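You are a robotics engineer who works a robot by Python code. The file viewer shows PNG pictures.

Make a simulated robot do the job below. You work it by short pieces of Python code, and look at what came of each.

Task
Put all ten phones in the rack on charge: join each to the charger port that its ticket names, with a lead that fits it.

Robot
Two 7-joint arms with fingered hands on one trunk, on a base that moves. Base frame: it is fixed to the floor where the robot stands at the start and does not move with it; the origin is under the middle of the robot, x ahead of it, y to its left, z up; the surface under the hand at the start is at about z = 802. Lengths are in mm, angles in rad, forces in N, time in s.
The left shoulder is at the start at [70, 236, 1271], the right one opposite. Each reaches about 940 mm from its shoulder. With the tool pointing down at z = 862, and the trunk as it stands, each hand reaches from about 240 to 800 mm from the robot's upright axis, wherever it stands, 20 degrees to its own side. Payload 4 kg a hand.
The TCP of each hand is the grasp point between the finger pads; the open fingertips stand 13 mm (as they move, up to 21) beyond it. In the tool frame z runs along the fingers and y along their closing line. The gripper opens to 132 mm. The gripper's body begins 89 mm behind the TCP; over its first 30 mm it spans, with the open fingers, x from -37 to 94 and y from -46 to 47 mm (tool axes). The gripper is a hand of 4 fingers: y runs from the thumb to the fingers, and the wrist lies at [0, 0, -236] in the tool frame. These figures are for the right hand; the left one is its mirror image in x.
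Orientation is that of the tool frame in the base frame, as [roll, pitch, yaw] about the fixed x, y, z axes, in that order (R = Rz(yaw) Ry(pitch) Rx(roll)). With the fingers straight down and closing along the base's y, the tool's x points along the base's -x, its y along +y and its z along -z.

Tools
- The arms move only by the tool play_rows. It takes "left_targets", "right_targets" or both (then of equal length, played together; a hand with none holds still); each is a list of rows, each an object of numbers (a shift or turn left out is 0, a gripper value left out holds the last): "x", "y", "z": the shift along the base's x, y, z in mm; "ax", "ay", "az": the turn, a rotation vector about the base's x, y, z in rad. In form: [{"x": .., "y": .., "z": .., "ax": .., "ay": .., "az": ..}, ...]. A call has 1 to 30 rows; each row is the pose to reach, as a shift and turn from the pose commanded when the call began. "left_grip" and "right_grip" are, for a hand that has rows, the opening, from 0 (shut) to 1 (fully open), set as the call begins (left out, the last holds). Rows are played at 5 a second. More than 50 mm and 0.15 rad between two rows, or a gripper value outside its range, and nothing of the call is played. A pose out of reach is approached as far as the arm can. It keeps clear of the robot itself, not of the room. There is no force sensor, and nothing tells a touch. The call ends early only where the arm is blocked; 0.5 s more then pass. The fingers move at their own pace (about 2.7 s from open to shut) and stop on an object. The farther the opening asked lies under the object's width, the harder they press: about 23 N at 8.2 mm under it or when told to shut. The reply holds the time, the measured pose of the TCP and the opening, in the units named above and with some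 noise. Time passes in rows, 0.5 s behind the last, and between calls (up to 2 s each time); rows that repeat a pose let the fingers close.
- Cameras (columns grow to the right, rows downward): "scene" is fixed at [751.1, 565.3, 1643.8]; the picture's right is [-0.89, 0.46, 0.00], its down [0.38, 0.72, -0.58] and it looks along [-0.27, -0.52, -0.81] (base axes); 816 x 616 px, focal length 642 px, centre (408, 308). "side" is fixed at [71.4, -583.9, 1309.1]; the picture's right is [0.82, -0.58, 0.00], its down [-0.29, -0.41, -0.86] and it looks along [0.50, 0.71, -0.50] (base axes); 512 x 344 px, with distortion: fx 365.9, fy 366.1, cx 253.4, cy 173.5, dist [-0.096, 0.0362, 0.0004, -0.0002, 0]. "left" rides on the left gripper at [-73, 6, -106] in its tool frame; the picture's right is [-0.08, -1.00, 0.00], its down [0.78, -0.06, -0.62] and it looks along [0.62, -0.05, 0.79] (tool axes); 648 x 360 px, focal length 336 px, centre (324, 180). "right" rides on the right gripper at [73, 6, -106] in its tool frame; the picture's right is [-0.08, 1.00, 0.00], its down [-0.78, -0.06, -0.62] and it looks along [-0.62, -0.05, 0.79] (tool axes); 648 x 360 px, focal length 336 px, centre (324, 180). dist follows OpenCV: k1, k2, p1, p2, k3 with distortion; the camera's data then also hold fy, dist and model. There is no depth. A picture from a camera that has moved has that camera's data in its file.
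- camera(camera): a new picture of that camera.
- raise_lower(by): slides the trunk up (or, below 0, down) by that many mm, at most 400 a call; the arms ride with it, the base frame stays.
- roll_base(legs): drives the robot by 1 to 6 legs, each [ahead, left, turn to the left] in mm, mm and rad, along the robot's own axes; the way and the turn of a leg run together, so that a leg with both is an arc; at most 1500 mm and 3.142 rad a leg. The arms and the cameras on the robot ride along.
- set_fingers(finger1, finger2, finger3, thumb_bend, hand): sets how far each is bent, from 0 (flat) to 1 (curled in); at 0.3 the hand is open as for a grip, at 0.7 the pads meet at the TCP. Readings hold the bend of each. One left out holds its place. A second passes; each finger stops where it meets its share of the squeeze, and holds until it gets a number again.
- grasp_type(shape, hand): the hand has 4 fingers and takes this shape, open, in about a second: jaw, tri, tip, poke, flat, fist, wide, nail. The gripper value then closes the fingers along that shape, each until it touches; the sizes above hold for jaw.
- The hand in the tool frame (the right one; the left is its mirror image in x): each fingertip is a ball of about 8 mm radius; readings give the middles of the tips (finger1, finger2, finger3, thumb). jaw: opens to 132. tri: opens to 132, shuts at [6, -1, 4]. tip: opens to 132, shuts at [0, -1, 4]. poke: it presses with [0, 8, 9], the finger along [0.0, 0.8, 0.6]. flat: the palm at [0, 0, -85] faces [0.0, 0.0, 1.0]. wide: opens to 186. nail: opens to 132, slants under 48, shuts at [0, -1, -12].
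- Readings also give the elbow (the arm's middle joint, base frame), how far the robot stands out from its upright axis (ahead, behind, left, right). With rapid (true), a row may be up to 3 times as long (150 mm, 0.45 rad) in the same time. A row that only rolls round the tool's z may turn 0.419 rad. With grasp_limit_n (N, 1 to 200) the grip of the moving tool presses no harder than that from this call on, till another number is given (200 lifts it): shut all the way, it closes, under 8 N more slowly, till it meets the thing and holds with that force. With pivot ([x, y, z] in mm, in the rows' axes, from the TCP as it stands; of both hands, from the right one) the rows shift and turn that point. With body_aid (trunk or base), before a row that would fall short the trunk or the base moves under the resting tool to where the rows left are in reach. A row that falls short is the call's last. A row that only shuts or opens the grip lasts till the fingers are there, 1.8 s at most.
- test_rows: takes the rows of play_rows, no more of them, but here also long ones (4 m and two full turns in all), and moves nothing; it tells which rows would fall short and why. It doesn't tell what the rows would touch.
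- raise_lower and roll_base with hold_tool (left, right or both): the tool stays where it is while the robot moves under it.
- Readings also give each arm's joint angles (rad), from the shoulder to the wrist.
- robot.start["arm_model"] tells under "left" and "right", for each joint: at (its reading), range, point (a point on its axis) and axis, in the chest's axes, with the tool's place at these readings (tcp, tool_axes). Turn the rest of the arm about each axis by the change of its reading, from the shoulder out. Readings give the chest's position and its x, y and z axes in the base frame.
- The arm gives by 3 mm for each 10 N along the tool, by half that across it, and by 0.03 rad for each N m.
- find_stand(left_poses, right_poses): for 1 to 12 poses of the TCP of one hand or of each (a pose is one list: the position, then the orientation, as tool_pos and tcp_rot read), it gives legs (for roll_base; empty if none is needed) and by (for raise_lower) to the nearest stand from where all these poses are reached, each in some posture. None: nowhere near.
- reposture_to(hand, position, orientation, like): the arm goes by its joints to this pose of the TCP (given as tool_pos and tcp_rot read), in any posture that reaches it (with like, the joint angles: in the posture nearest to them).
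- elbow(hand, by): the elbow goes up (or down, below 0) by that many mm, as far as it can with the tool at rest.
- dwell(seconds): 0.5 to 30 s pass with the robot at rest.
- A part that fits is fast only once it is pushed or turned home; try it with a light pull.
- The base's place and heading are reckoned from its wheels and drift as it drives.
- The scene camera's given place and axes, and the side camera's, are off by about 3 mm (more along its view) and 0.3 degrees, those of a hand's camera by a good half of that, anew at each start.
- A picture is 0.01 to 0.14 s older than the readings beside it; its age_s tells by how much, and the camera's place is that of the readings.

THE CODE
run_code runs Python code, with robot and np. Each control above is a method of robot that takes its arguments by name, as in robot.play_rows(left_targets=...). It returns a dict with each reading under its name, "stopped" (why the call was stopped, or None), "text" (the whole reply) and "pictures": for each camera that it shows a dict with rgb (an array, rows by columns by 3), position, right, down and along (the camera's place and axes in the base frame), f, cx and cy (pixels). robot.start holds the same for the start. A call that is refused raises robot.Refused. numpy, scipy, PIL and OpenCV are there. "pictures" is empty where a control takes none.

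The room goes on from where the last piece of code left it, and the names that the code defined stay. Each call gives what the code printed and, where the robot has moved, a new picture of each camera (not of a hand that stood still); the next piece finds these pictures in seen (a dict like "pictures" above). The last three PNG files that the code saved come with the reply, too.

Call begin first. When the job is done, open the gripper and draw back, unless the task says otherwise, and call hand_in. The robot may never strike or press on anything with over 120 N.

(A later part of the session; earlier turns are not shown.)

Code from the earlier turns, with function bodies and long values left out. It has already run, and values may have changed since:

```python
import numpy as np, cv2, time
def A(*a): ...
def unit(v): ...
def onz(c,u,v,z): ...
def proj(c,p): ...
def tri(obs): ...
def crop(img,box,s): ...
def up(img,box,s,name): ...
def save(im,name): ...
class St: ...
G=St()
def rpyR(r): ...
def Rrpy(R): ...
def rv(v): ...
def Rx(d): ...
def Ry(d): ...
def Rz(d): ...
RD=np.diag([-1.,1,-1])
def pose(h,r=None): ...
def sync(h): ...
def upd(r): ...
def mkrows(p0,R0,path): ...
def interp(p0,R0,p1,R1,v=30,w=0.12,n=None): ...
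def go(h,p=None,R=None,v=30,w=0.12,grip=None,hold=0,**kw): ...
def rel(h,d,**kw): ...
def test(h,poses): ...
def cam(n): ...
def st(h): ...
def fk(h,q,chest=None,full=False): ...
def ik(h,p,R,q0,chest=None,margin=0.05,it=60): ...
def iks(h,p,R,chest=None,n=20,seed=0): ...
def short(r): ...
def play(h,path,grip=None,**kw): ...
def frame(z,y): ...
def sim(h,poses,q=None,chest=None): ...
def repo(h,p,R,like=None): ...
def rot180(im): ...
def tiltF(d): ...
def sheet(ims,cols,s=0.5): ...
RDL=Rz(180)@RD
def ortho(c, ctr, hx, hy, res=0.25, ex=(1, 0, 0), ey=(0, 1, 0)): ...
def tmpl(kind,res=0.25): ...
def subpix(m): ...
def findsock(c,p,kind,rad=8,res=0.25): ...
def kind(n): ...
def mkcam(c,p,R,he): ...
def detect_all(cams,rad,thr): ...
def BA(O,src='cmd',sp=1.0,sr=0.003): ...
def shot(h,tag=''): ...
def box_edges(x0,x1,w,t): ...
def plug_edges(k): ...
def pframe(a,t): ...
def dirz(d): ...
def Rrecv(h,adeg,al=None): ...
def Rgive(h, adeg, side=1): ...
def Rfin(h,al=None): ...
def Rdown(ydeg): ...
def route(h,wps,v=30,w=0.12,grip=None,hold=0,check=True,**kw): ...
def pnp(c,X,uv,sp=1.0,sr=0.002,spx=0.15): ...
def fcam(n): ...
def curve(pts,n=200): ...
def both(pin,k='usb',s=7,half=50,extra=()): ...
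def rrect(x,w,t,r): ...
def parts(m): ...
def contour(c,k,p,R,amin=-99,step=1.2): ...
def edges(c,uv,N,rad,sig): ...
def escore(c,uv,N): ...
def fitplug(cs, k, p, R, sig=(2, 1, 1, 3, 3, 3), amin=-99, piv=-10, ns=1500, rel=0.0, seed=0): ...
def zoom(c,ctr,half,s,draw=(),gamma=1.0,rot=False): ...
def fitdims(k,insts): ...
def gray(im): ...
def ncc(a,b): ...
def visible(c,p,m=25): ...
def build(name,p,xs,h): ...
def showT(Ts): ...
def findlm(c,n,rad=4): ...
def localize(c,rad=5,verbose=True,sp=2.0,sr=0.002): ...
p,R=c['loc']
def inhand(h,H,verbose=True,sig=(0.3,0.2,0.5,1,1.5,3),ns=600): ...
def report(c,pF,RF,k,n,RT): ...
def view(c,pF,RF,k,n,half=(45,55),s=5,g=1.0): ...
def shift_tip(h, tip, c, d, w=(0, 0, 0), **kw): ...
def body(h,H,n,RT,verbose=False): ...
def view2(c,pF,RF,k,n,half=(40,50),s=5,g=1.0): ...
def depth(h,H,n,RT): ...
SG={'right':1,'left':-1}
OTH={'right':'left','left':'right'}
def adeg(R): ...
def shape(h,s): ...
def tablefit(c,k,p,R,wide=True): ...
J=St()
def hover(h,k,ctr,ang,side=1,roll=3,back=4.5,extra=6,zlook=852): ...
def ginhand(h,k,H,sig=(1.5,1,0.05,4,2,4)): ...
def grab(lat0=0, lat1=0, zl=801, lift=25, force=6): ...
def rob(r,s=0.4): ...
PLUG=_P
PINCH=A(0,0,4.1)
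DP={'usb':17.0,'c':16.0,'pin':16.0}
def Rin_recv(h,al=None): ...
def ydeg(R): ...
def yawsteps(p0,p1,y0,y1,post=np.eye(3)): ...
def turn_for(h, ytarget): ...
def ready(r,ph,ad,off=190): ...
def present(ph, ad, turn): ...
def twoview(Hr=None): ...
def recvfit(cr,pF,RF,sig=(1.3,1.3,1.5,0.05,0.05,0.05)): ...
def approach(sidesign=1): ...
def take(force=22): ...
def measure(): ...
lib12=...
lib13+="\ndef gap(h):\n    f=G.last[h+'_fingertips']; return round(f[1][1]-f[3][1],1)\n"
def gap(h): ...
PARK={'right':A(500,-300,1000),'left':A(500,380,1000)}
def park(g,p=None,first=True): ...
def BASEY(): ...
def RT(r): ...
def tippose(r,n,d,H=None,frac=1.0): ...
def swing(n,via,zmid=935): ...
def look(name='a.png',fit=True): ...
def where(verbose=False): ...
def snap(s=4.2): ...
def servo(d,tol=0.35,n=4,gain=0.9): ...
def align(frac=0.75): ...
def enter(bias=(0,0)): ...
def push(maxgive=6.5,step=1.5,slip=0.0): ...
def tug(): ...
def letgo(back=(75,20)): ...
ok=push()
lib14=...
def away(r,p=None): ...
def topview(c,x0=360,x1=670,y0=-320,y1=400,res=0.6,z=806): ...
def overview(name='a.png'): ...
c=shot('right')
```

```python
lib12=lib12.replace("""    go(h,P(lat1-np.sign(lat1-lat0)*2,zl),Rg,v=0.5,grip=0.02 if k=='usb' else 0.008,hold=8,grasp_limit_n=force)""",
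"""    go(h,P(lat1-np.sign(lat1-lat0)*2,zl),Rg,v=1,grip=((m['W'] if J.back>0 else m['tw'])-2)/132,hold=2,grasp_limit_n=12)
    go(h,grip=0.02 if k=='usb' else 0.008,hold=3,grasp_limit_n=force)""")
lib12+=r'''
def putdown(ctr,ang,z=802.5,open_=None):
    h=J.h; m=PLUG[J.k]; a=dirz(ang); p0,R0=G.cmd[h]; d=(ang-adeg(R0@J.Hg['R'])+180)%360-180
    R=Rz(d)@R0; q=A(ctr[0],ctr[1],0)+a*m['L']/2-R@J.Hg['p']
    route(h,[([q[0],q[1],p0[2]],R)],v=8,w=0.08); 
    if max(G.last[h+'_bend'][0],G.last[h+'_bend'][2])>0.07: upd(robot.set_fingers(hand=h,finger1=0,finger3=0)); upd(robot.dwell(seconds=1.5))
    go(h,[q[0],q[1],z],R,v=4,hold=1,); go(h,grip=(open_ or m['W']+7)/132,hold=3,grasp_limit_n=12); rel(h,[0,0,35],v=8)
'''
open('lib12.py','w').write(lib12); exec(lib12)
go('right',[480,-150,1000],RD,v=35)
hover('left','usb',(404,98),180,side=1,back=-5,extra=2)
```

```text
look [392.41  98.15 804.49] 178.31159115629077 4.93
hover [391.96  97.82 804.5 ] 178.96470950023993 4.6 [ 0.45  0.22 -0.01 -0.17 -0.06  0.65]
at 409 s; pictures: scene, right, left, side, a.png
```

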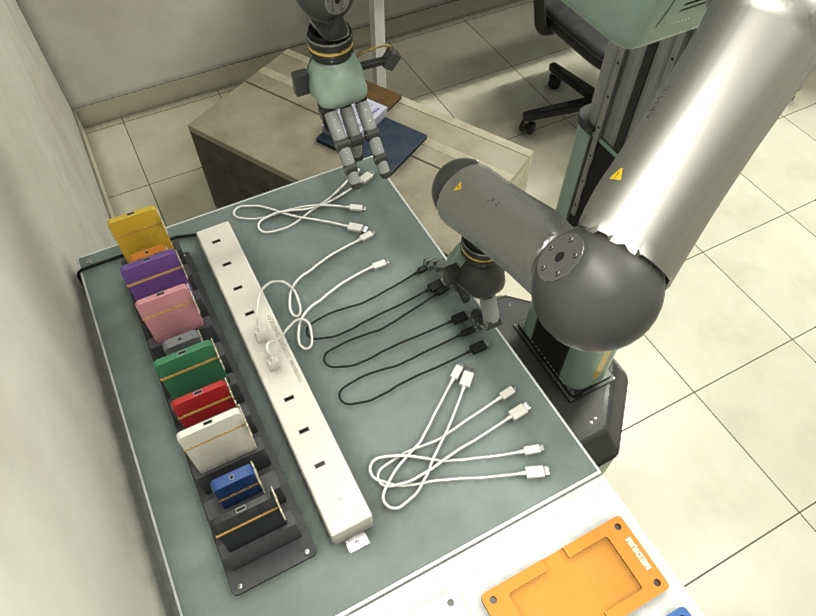

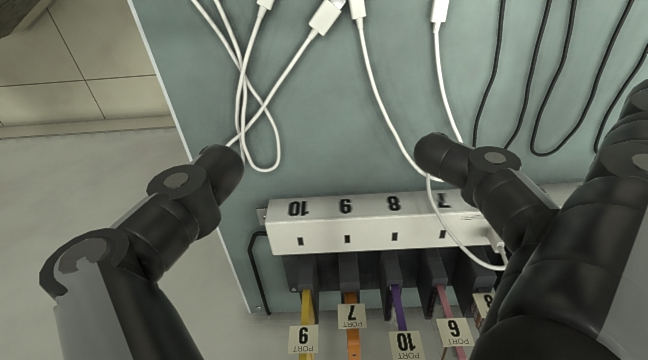

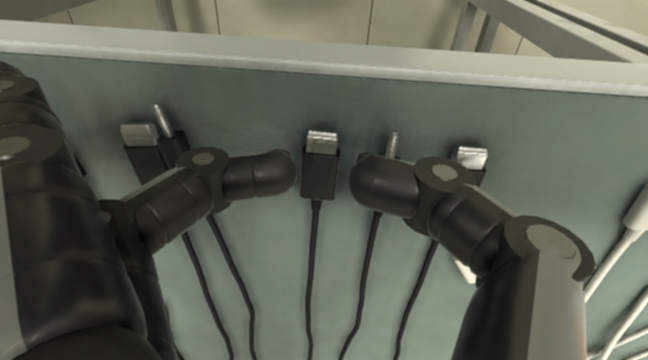

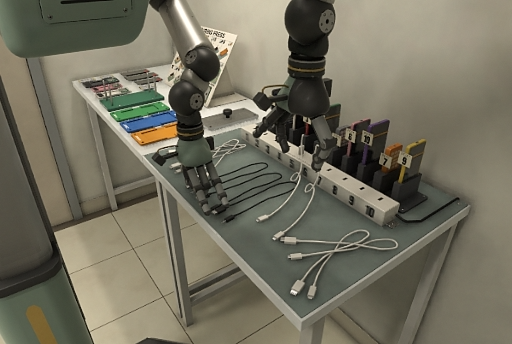

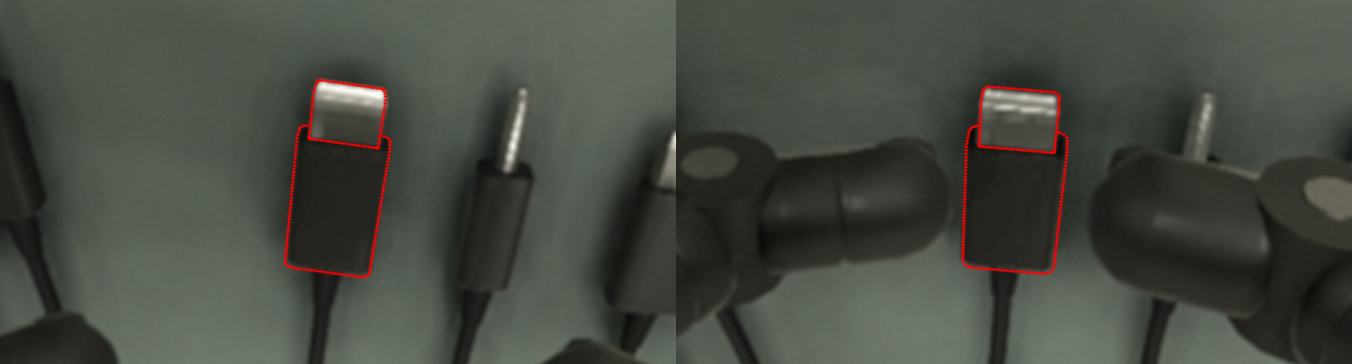

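```python
grab(1.5,5,zl=801.5,lift=12)
print(G.last['left_fingertips'])
```

```text
landed z 802.8
closed 8.9 z 800.5
in giver [ 6.02 -0.14 -1.96] rot [ 1.41 -0.09 -2.29] 3.11 w 8.3
[[-23.3, 90.1, -2.7], [0.2, 11.2, -11.6], [22.3, 88.9, -1.8], [0.1, -13.7, -12.0]]
at 417 s; pictures: scene, left, side, b.png
```

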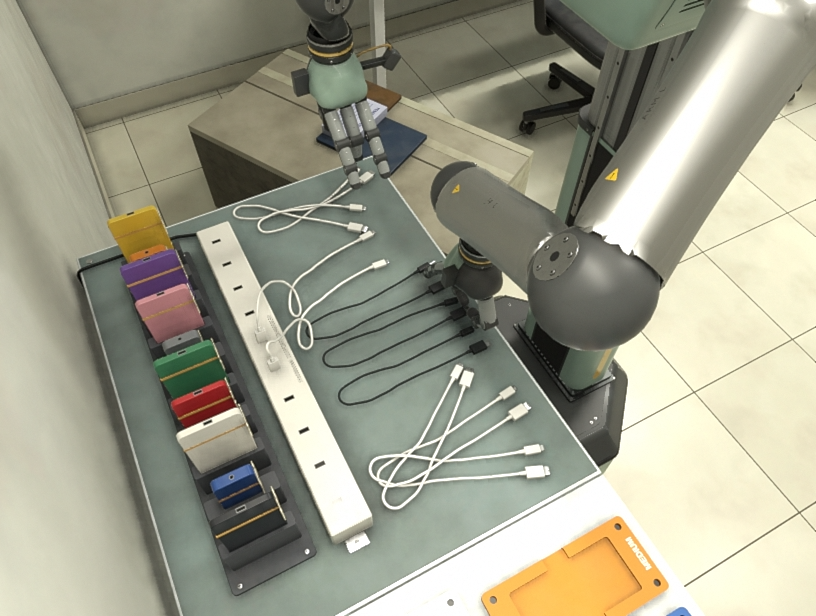

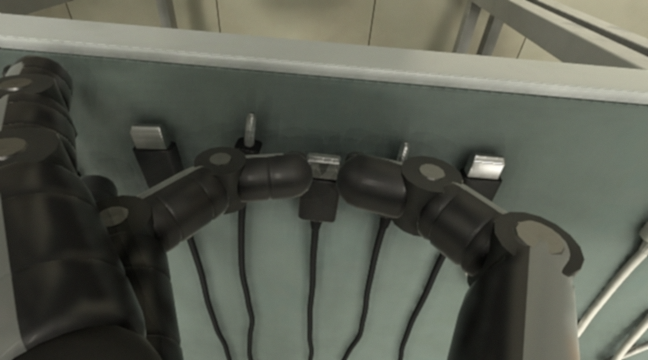

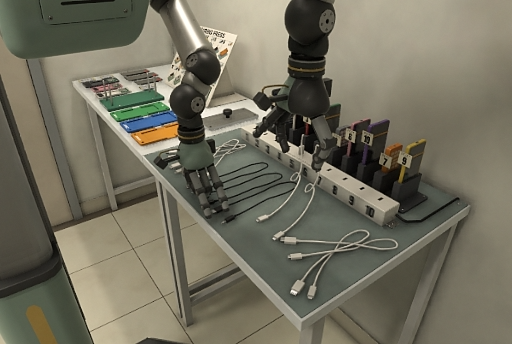

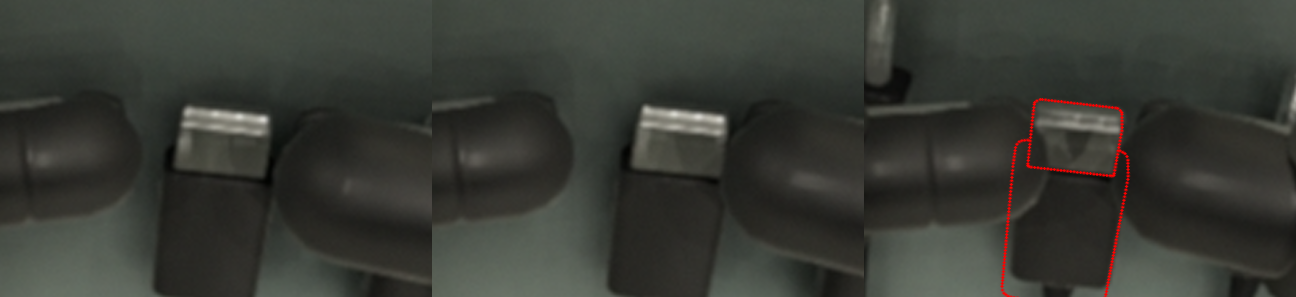

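```python
r=upd(robot.set_fingers(hand='left',finger1=0,finger3=0)); upd(robot.dwell(seconds=2)); print(G.last['left_fingertips'])
p0=G.cmd['left'][0]
go('left',[p0[0]+1,p0[1],808],v=2)
rel('left',[38,0,0],v=3,hold=1)
im=zoom(shot('left'),(324,170),(160,90),2.7)
rel('left',[0,0,-5],v=2,hold=1); go('left',grip=0.17,hold=3,grasp_limit_n=12); rel('left',[0,0,35],v=8,hold=1)
save(np.hstack([im,zoom(shot('left'),(324,170),(160,90),2.7)]),'b.png')
route('left',[([480,300,1000],RDL)],v=35); overview()
```

```text
[[-22.5, 95.5, -6.9], [0.2, 11.2, -11.6], [22.8, 98.3, -9.6], [0.1, -13.7, -12.0]]
at 431 s; pictures: scene, left, side, b.png, a.png
```

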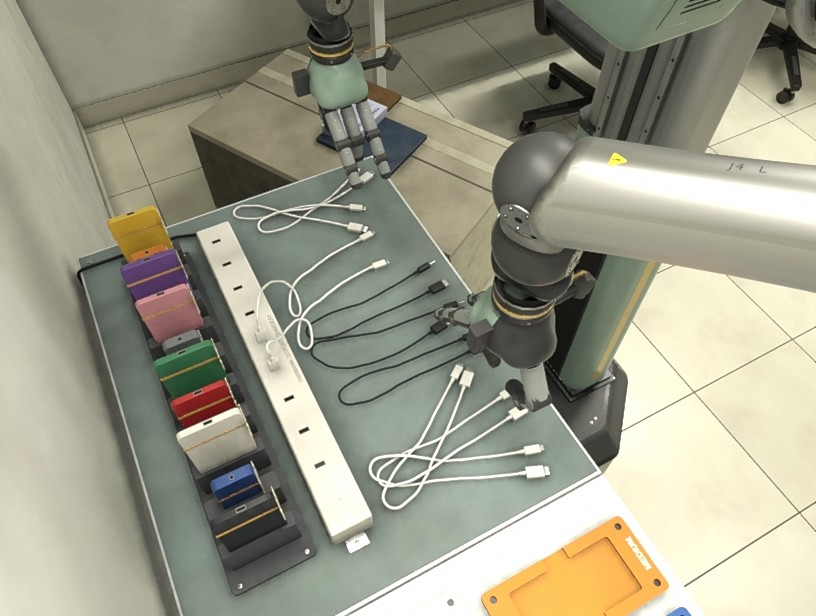

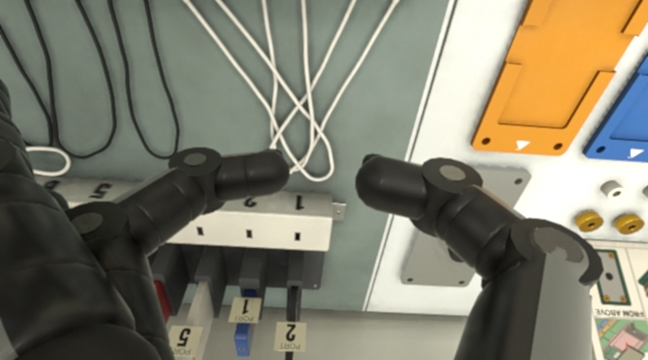

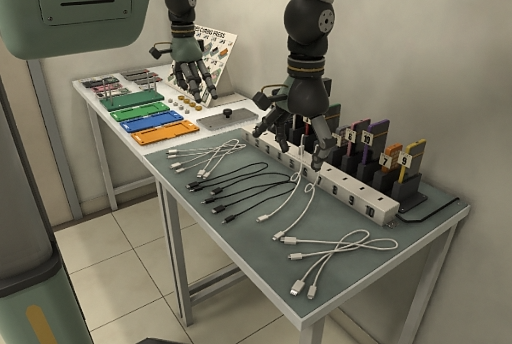

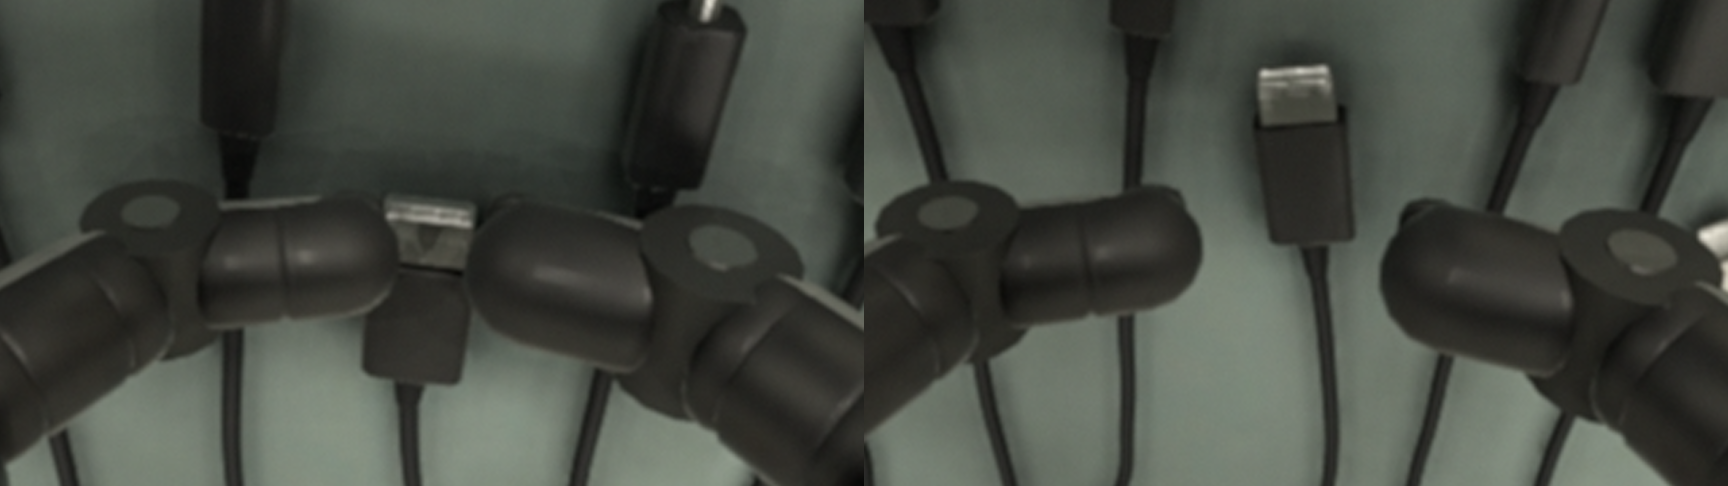

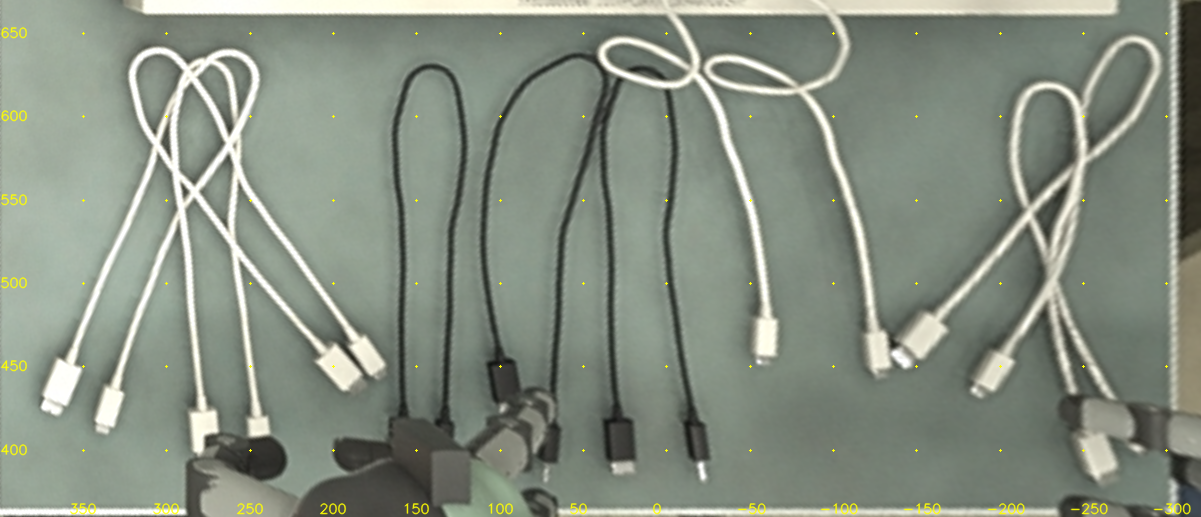

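```python
go('left',[500,400,1000],RDL,v=35)
hover('right','usb',(441,97),188,side=1,roll=4,extra=5)
```

```text
look [429.83  95.33 804.48] 189.95674617729534 5.33
hover [430.08  95.91 804.51] 189.63158361114526 4.89 [-0.34 -0.47 -0.    0.12 -0.09 -0.33]
at 439 s; pictures: scene, right, left, side, a.png
```

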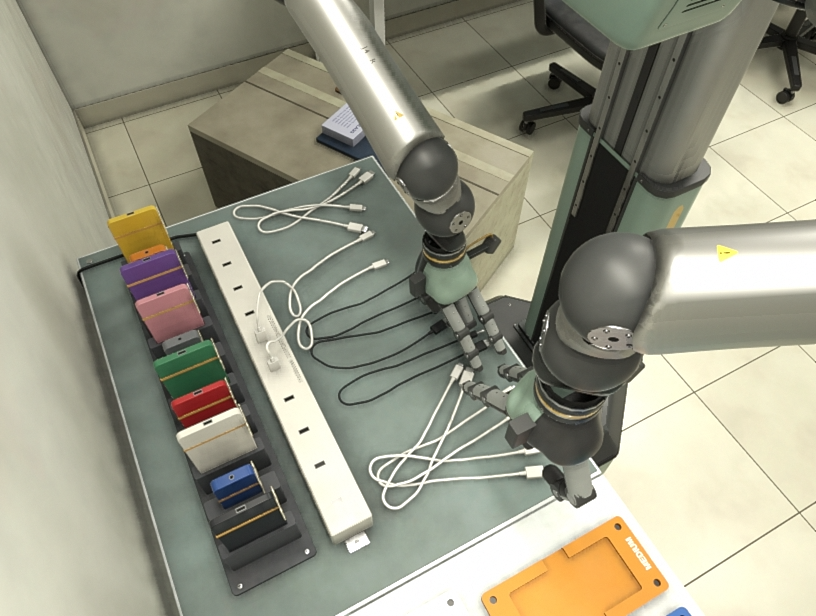

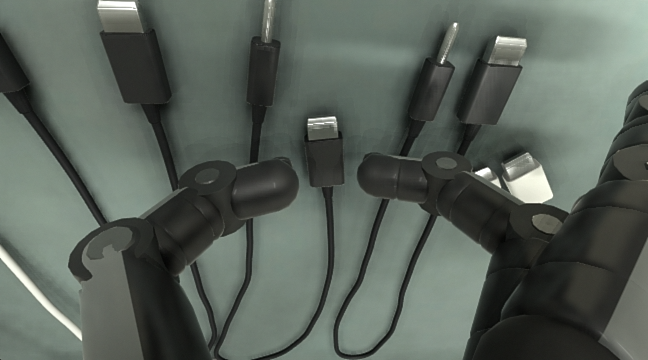

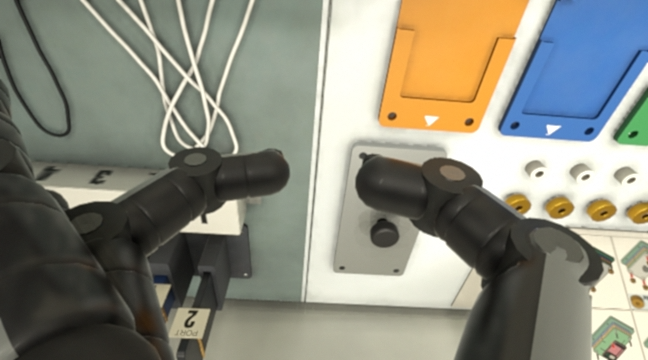

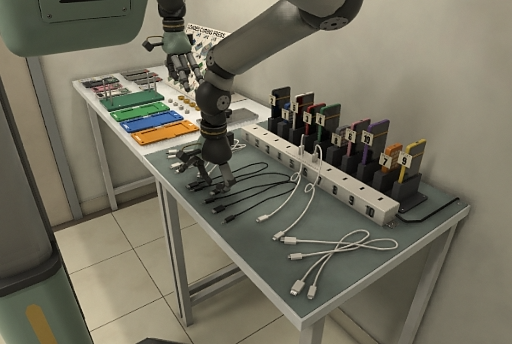

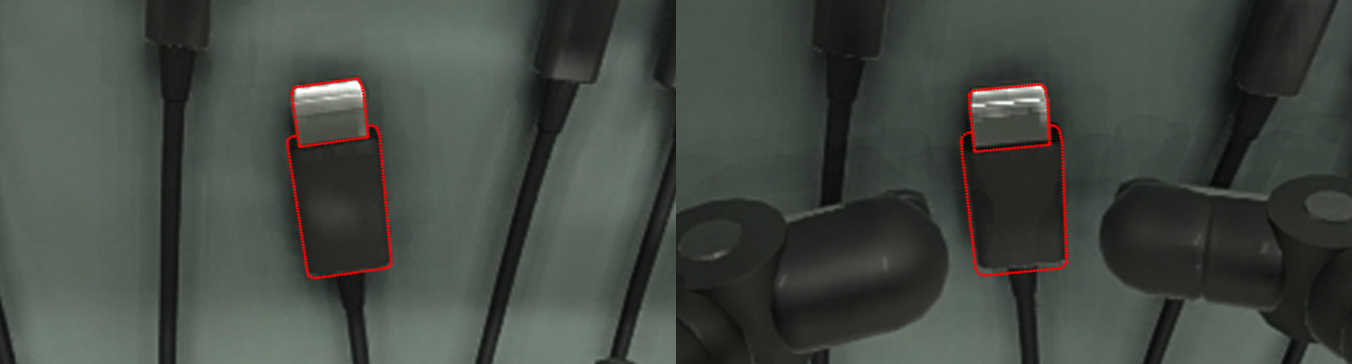

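```python
grab(0,0)
def gok():
    Hg=J.Hg; sx=J.side*SG[J.h]; w=G.last[J.h+'_width']; m=PLUG[J.k]
    return 2.0<Hg['p'][0]*sx<7.5 and abs(Hg['p'][1]+1.5)<2.5 and m['W']-9<w<m['W']-3.5
print(gok())
if gok():
    ph=A(510,20,945); ready('left',ph,-55); present(ph,-55,+1); approach()
```

```text
landed z 800.4
closed 10.8 z 802.1
in giver [ 4.89 -0.52 -2.02] rot [ 3.34 -0.85  0.53] 4.52 w 10.4
True
in giver [ 4.94 -0.35 -1.99] rot [-0.    0.05 -0.41] 4.58 w 10.4
in giver [ 5.04 -0.35 -2.  ] rot [-0.04 -0.18  0.32] 4.61 w 10.4
seen by receiver: offset [ 1.87 -0.22  4.2 ] 4.03 to go (a,w,t) [15.6  -0.85  5.17]
in giver [ 5.03 -0.42 -2.01] rot [ 0.58 -0.01 -0.45] 4.54 w 10.4
seen by receiver: offset [ 2.74 -1.91  2.87] 3.82 to go (a,w,t) [ 1.97 -1.21  2.06]
at 469 s; pictures: scene, right, left, side, b.png, a.png
```

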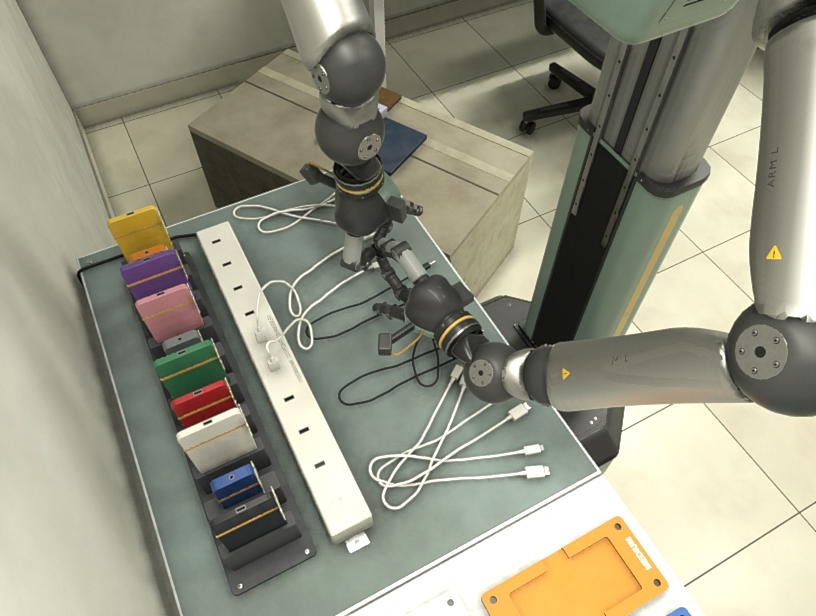

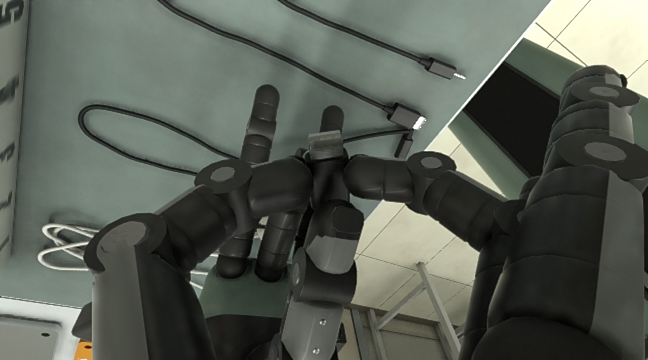

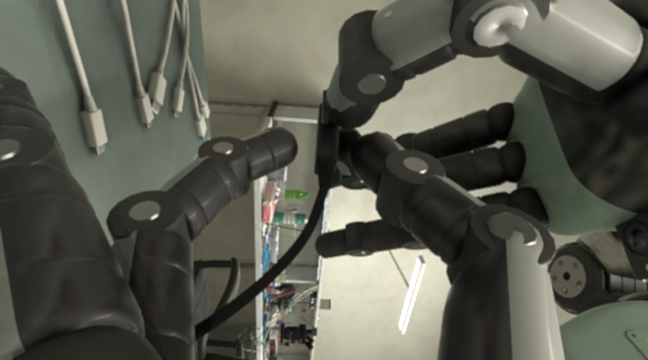

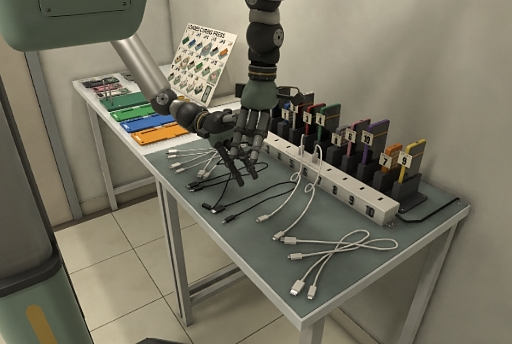

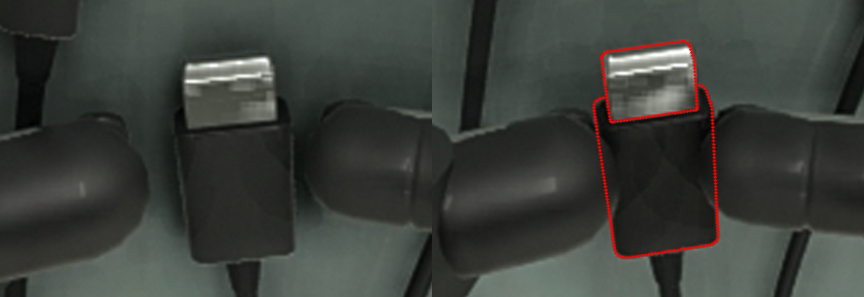

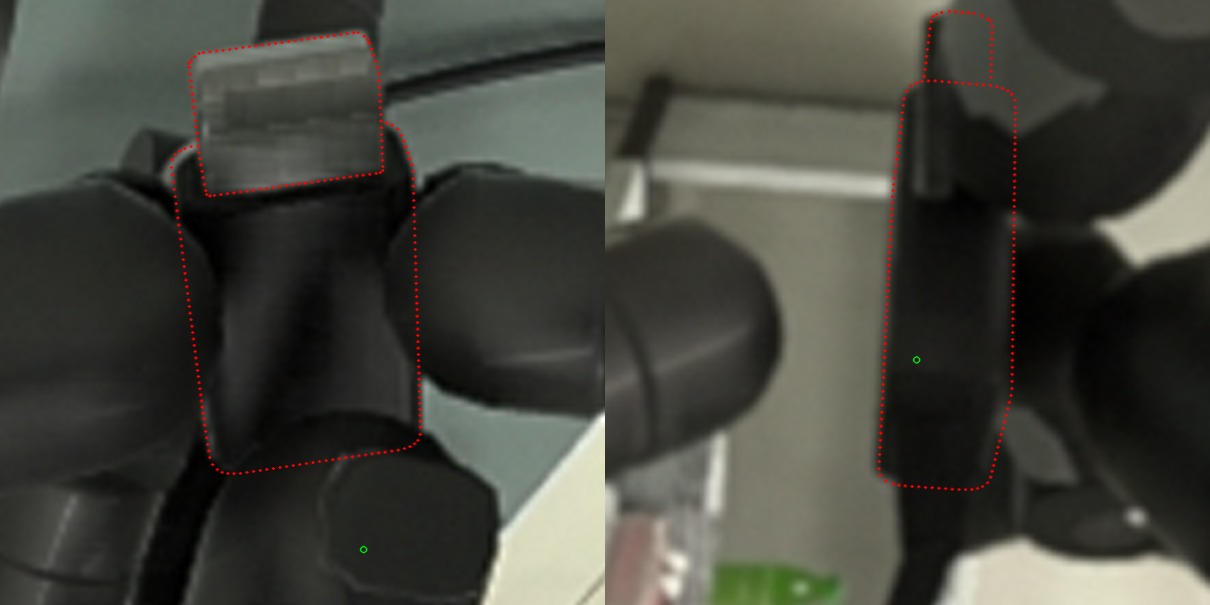

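```python
lib13+=r'''
def trim(n=3,tol=0.8,first=False):
    g=J.h; r=OTH[g]; k=J.k
    for it in range(n):
        cg=shot(g); cr=shot(r); p,R=cg['tool']
        cg_,pF,RF,Hg=ginhand(g,k,J.Hg,sig=(0.5,0.5,0.05,1,0.3,1.5),c=cg,verbose=False)
        p2,R2,x,s=recvfit(cr,pF,RF)
        dt=(RF.T@(p2-pF))[2]
        if abs(dt)>1.2:   # slide along the giver's line of sight
            u=unit(pF-8*RF[:,0]-cg['position']); pF=pF+u*(dt-0.6*np.sign(dt))/(u@RF[:,2]); Hg=dict(Hg,p=R.T@(pF-p))
            cg_,pF,RF,Hg=ginhand(g,k,Hg,sig=(0.5,0.5,0.05,1,0.3,1.5),c=cg,verbose=False); p2,R2,x,s=recvfit(cr,pF,RF)
        J.Hg=Hg; pr,Rm=cr['tool']; front=abs(Hg['p'][0]); dp=float(np.clip(front+11.3,DP[k]-1,PLUG[k]['L']-4))
        d=RF.T@(p2-dp*R2[:,0]-(pr+Rm@PINCH)); print('giver',Hg['p'],'recv offset',x[:3],round(s,2),'dp %.1f'%dp,'to go',d)
        if np.abs(d).max()<tol or it==n-1: break
        d[1:]=np.clip(d[1:],-3.5,3.5); d[0]=np.clip(d[0],-3,16 if first and it==0 else 3); rel(r,RF@d,v=3,hold=2)
    pin=pr+Rm@PINCH; a=RF[:,0]
    save(np.hstack([zoom(cg,pF-12*a,55,5,[('plug',k,pF,RF),('pt',pin+RF[:,2]*20)],gamma=0.7),zoom(cr,pF-12*a,55,5,[('plug',k,p2,R2),('pt',pin)],gamma=0.7)]),'a.png')
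    J.Hr=dict(p=Rm.T@(p2-pr),R=Rm.T@R2,k=k); J.left=d
def approach(sidesign=1):
    g=J.h; r=OTH[g]; k=J.k
    cg,pF,RF,J.Hg=ginhand(g,k,J.Hg,sig=(0.7,0.5,0.05,1.5,0.4,2))
    a=RF[:,0]; Rr=RF@Rin_recv(r).T; tgt=pF-DP[k]*a-Rr@PINCH+RF[:,2]*1.0; cs=Rr[:,0]*SG[r]*sidesign; z=Rr[:,2]
    route(r,[(tgt-85*z+24*cs,Rr)],v=25,grip=0.16)
    route(r,[(tgt-28*z+24*cs,Rr),(tgt-13*a,Rr)],v=6,hold=2,check=False)
    trim(4,first=True)
'''
lib12=lib12.replace("""def ginhand(h,k,H,sig=(1.5,1,0.05,4,0.4,4)):
    c=shot(h); p,R""","""def ginhand(h,k,H,sig=(1.5,1,0.05,4,0.4,4),c=None,verbose=True):
    c=c or shot(h); p,R""").replace("; print('in giver',H2['p'],'rot',x[3:6],round(s,2),'w',G.last[h+'_width']); return","\n    if verbose: print('in giver',H2['p'],'rot',x[3:6],round(s,2),'w',G.last[h+'_width'])\n    return")
open('lib12.py','w').write(lib12); exec(lib12); open('lib13.py','w').write(lib13); exec(lib13)
trim()
```

```text
giver [ 6.46 -0.27 -4.31] recv offset [ 1.74 -2.64  0.67] 3.93 dp 17.8 to go [ 1.68 -1.74  2.1 ]
giver [ 6.9  -0.26 -5.05] recv offset [ 0.54 -2.24  0.62] 4.17 dp 18.2 to go [-1.07  0.38 -0.33]
giver [ 6.9  -0.3  -5.04] recv offset [ 0.86 -2.69  0.39] 4.21 dp 18.2 to go [ 0.02  0.11 -0.78]
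at 470 s; pictures: scene, side, a.png
```

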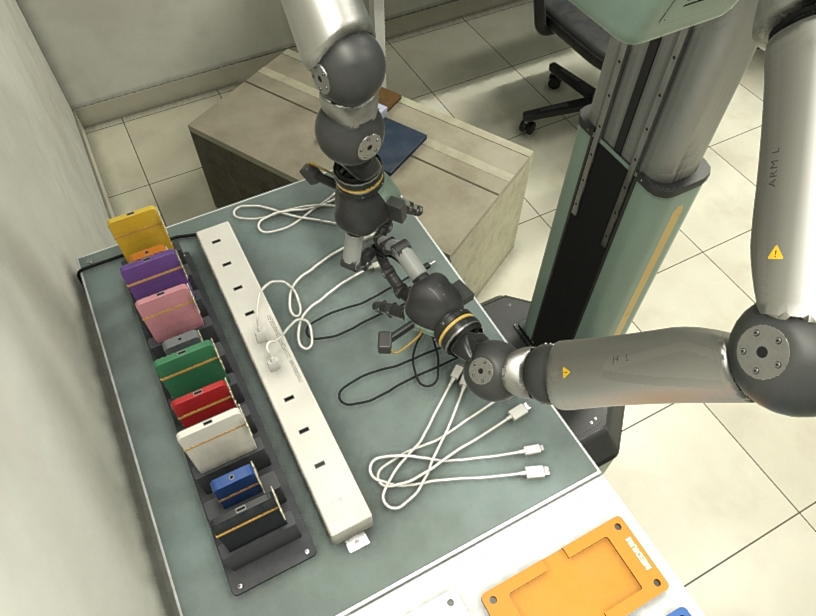

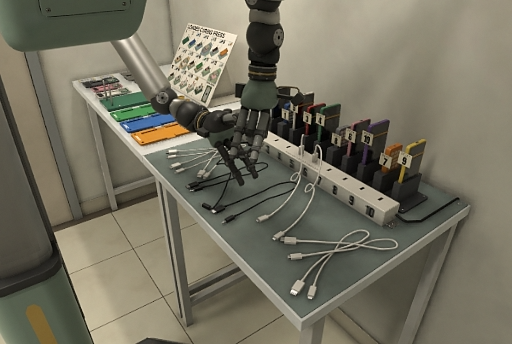

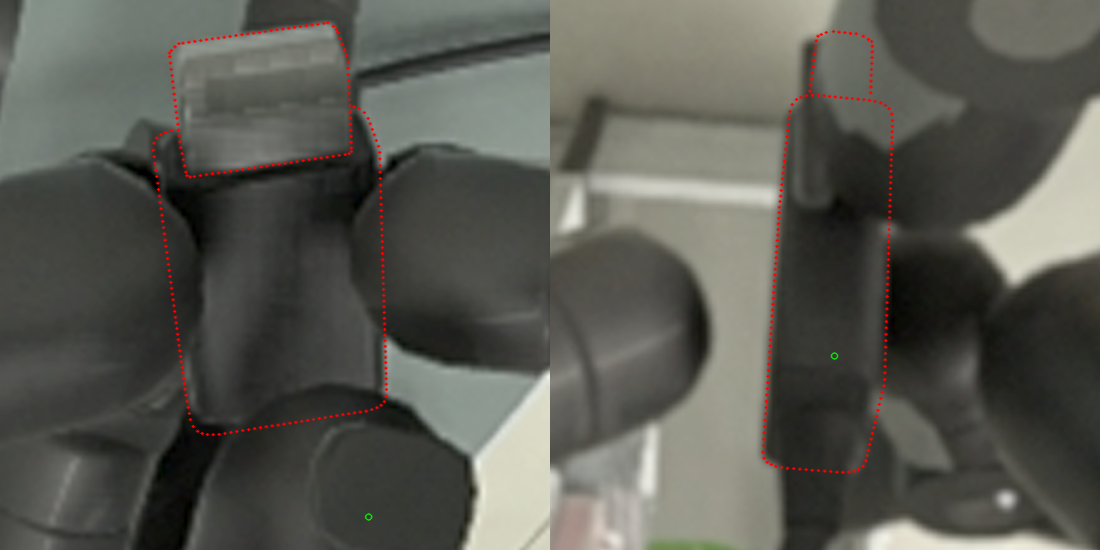

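```python
lib13=lib13.replace("""    return fitplug([cr],J.k,pF,RF,sig=sig,ns=800)""","""    p2,R2,x,s=fitplug([cr],J.k,pF,RF,sig=(1.5,0.03,1.5,0.05,0.05,0.05),ns=800)
    u=unit(pF-10*RF[:,0]-cr['position']); d=p2-pF; d-=u*(d@u); x[:3]=RF.T@d
    return pF+d,R2,x,s""")
open('lib13.py','w').write(lib13); exec(lib13)
trim()
```

```text
giver [ 6.89 -0.31 -5.03] recv offset [-0.25 -0.15  0.33] 4.34 dp 18.2 to go [-1.08  2.63 -0.86]
giver [ 6.9  -0.23 -5.01] recv offset [1.18 0.83 0.49] 4.11 dp 18.2 to go [-0.32 -0.39  0.33]
at 471 s; pictures: scene, side, a.png
```

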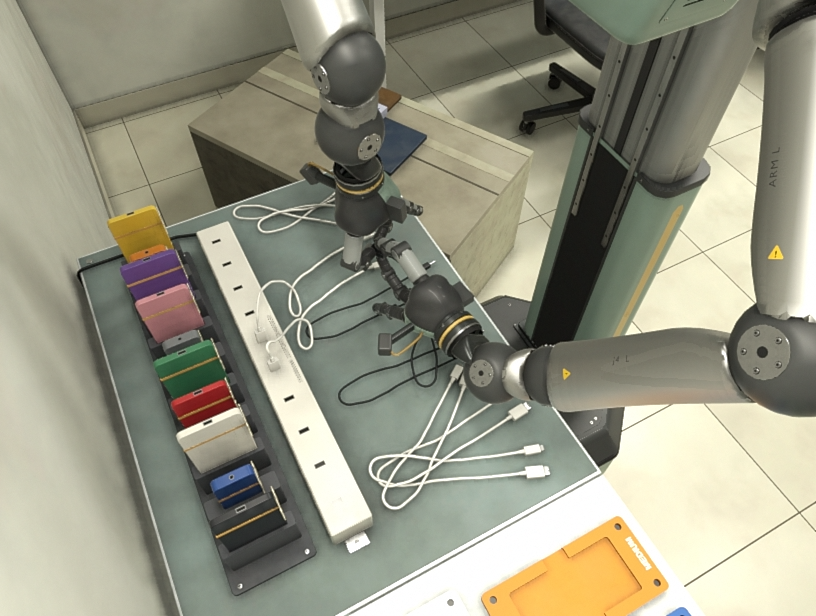

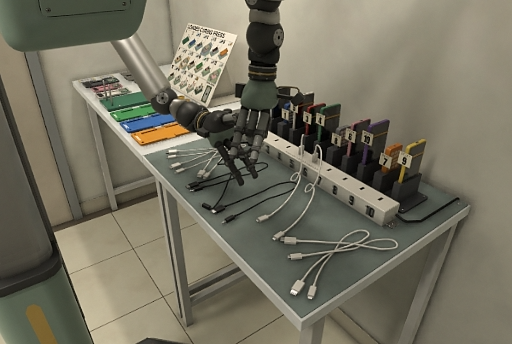

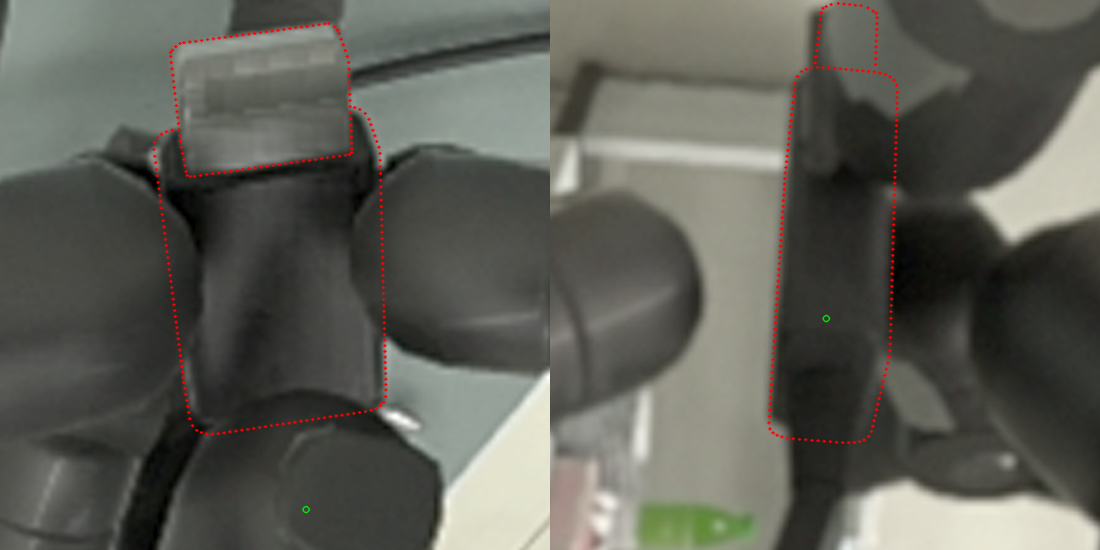

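```python
take()
park('right')
swing('P7',[(-5,-55,30),(-2,-40,10),(-2,0,10)]); print(G.last['left_bend'],G.last['left_fingertips'])
```

```text
receiver gap 20.9 3.0
receiver gap 19.8 [[-23.3, 78.1, 4.3], [-0.4, 8.6, 5.3], [23.0, 78.3, 4.8], [0.2, -11.2, 2.8]]
in receiver [17.35 -0.54  0.2 ] rot [-0.53 -5.51 -1.31] rel [-0.7   0.45  0.31] 4.13
loc P8:0.4 P9:0.1 Tred:0.1 Tpink:0.2 d [ 0.42 -0.28 -0.54] [0.07 0.   0.09]
fit [-0.01 -0.01  0.09  0.99 -0.73  2.58] 3.72
tip-socket [-2.97  1.55  7.95] tilt [ 2.8   2.6  -0.44]
[0.01, 0.7, 0.0, 0.68] [[-22.2, 102.0, -11.3], [-0.4, 8.6, 5.3], [22.2, 104.8, -13.2], [0.4, -10.4, 1.7]]
at 501 s; pictures: scene, right, left, side, b.png, a.png
```

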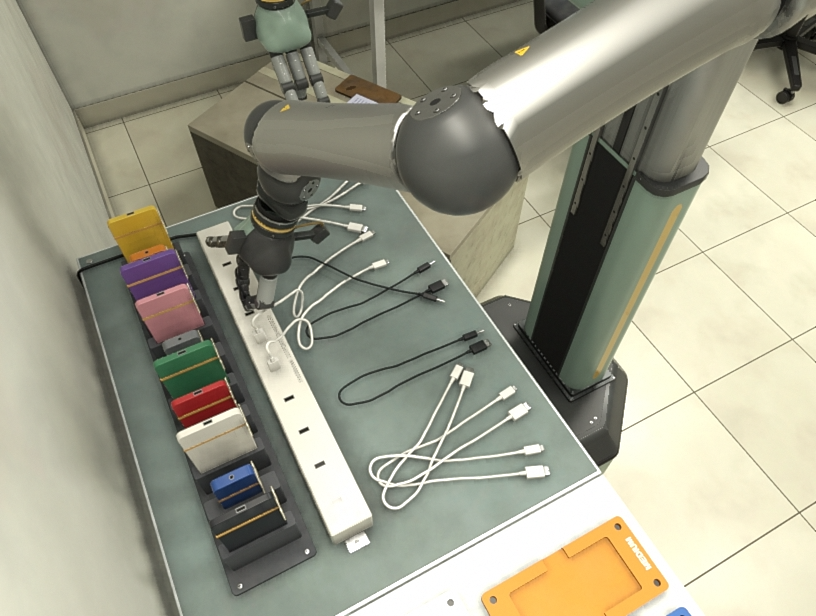

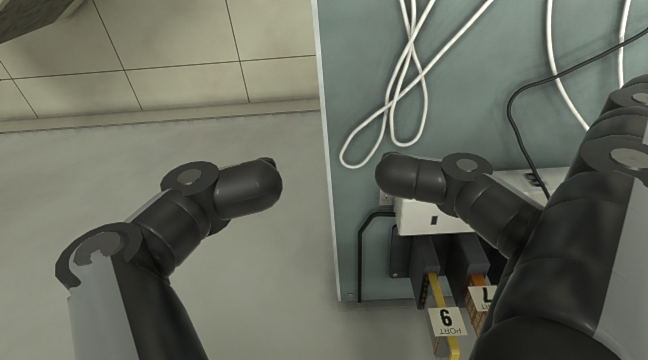

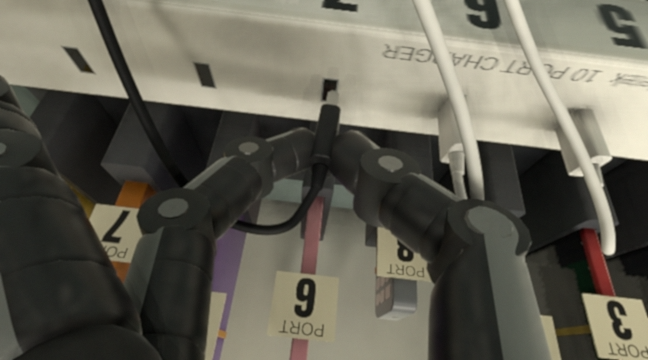

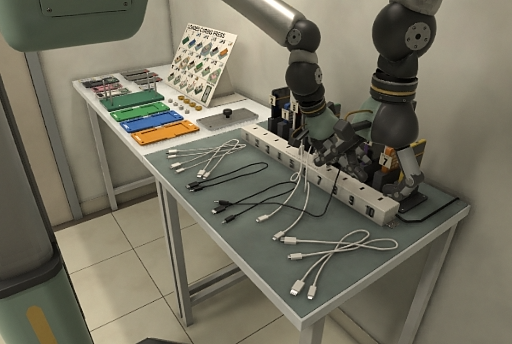

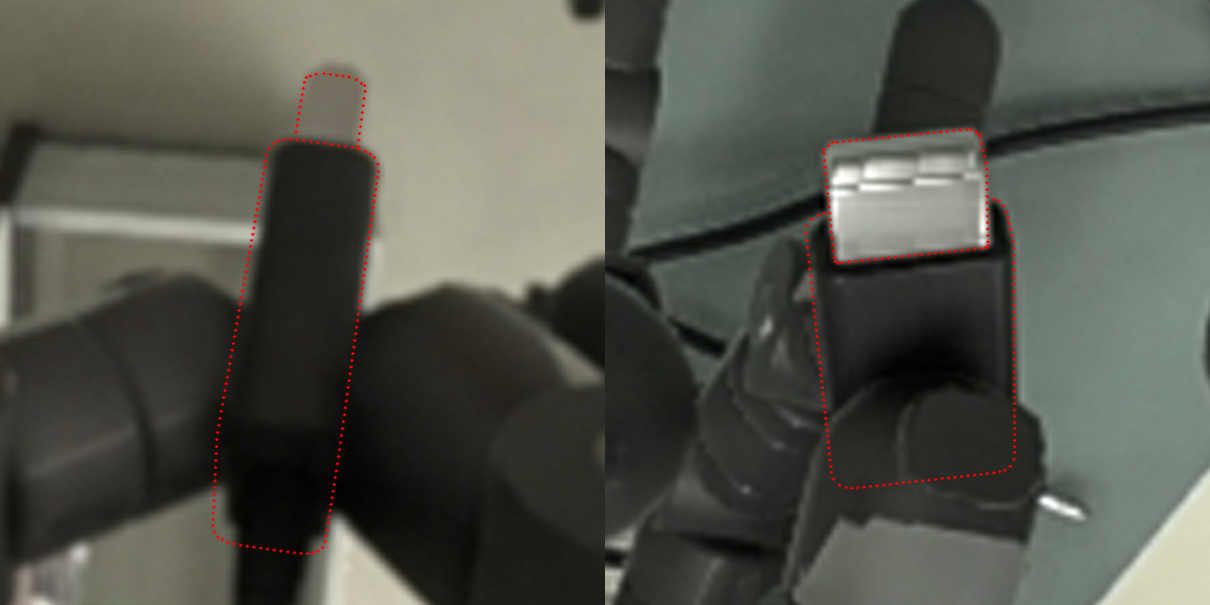

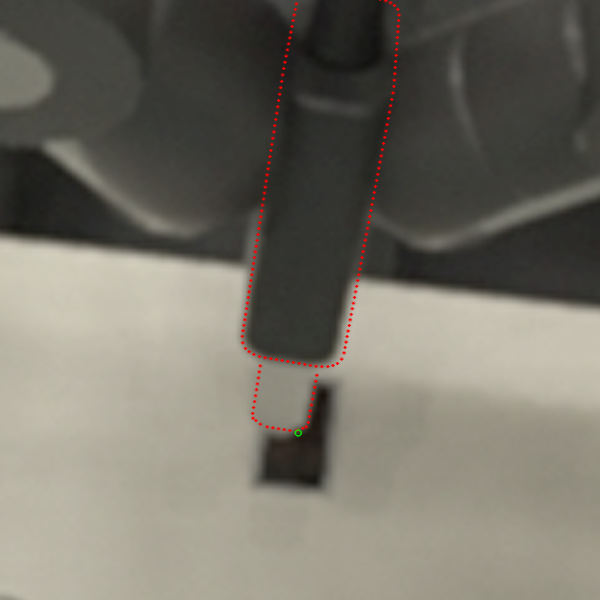

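```python
align(); enter()
if (J.lag-J.b0)[2]<1.6:
    ok=push(); print(ok)
    if ok and tug()<1.2: letgo()
```

```text
loc P8:0.3 P9:0.2 Tred:0.1 Tpink:0.3 d [-0.31 -0.28  0.22] [0.03 0.08 0.05]
fit [-0.   -0.    0.19  0.6  -1.03 -0.86] 3.71
tip-socket [-2.96 -0.12  6.29] tilt [ 2.25 -1.05 -0.63]
at [-1.52  0.11  1.53] lag [ 0.11  0.47 -1.29] n 3
at [-0.25 -0.4  -0.12] lag [-0.64 -0.22 -1.13] n 3
in  [ 0.42 -0.13 -1.55] give [-0.43 -0.69  0.73]
push [ 0.61 -0.04 -2.21] give 1.6
push [ 0.42  0.07 -2.24] give 3.0
push [ 1.04 -0.06 -2.54] give 4.2
push [ 1.27 -0.02 -2.91] give 5.4
push [ 0.46 -0.28 -4.51] give 5.3
push [ 0.9  -0.36 -5.19] give 6.1
push [ 0.34 -0.03 -7.5 ] give 5.3
push [ 0.52 -0.06 -9.16] give 5.1
push [ 0.5   0.01 -9.49] give 6.3
relaxed [ 0.12  0.18 -8.77] give [ 1.   -0.59  0.73]
True
tug: rose 0.48 give [ 0.86 -0.07 -0.79]
at 523 s; pictures: scene, left, side, a.png, b.png, c.png
```

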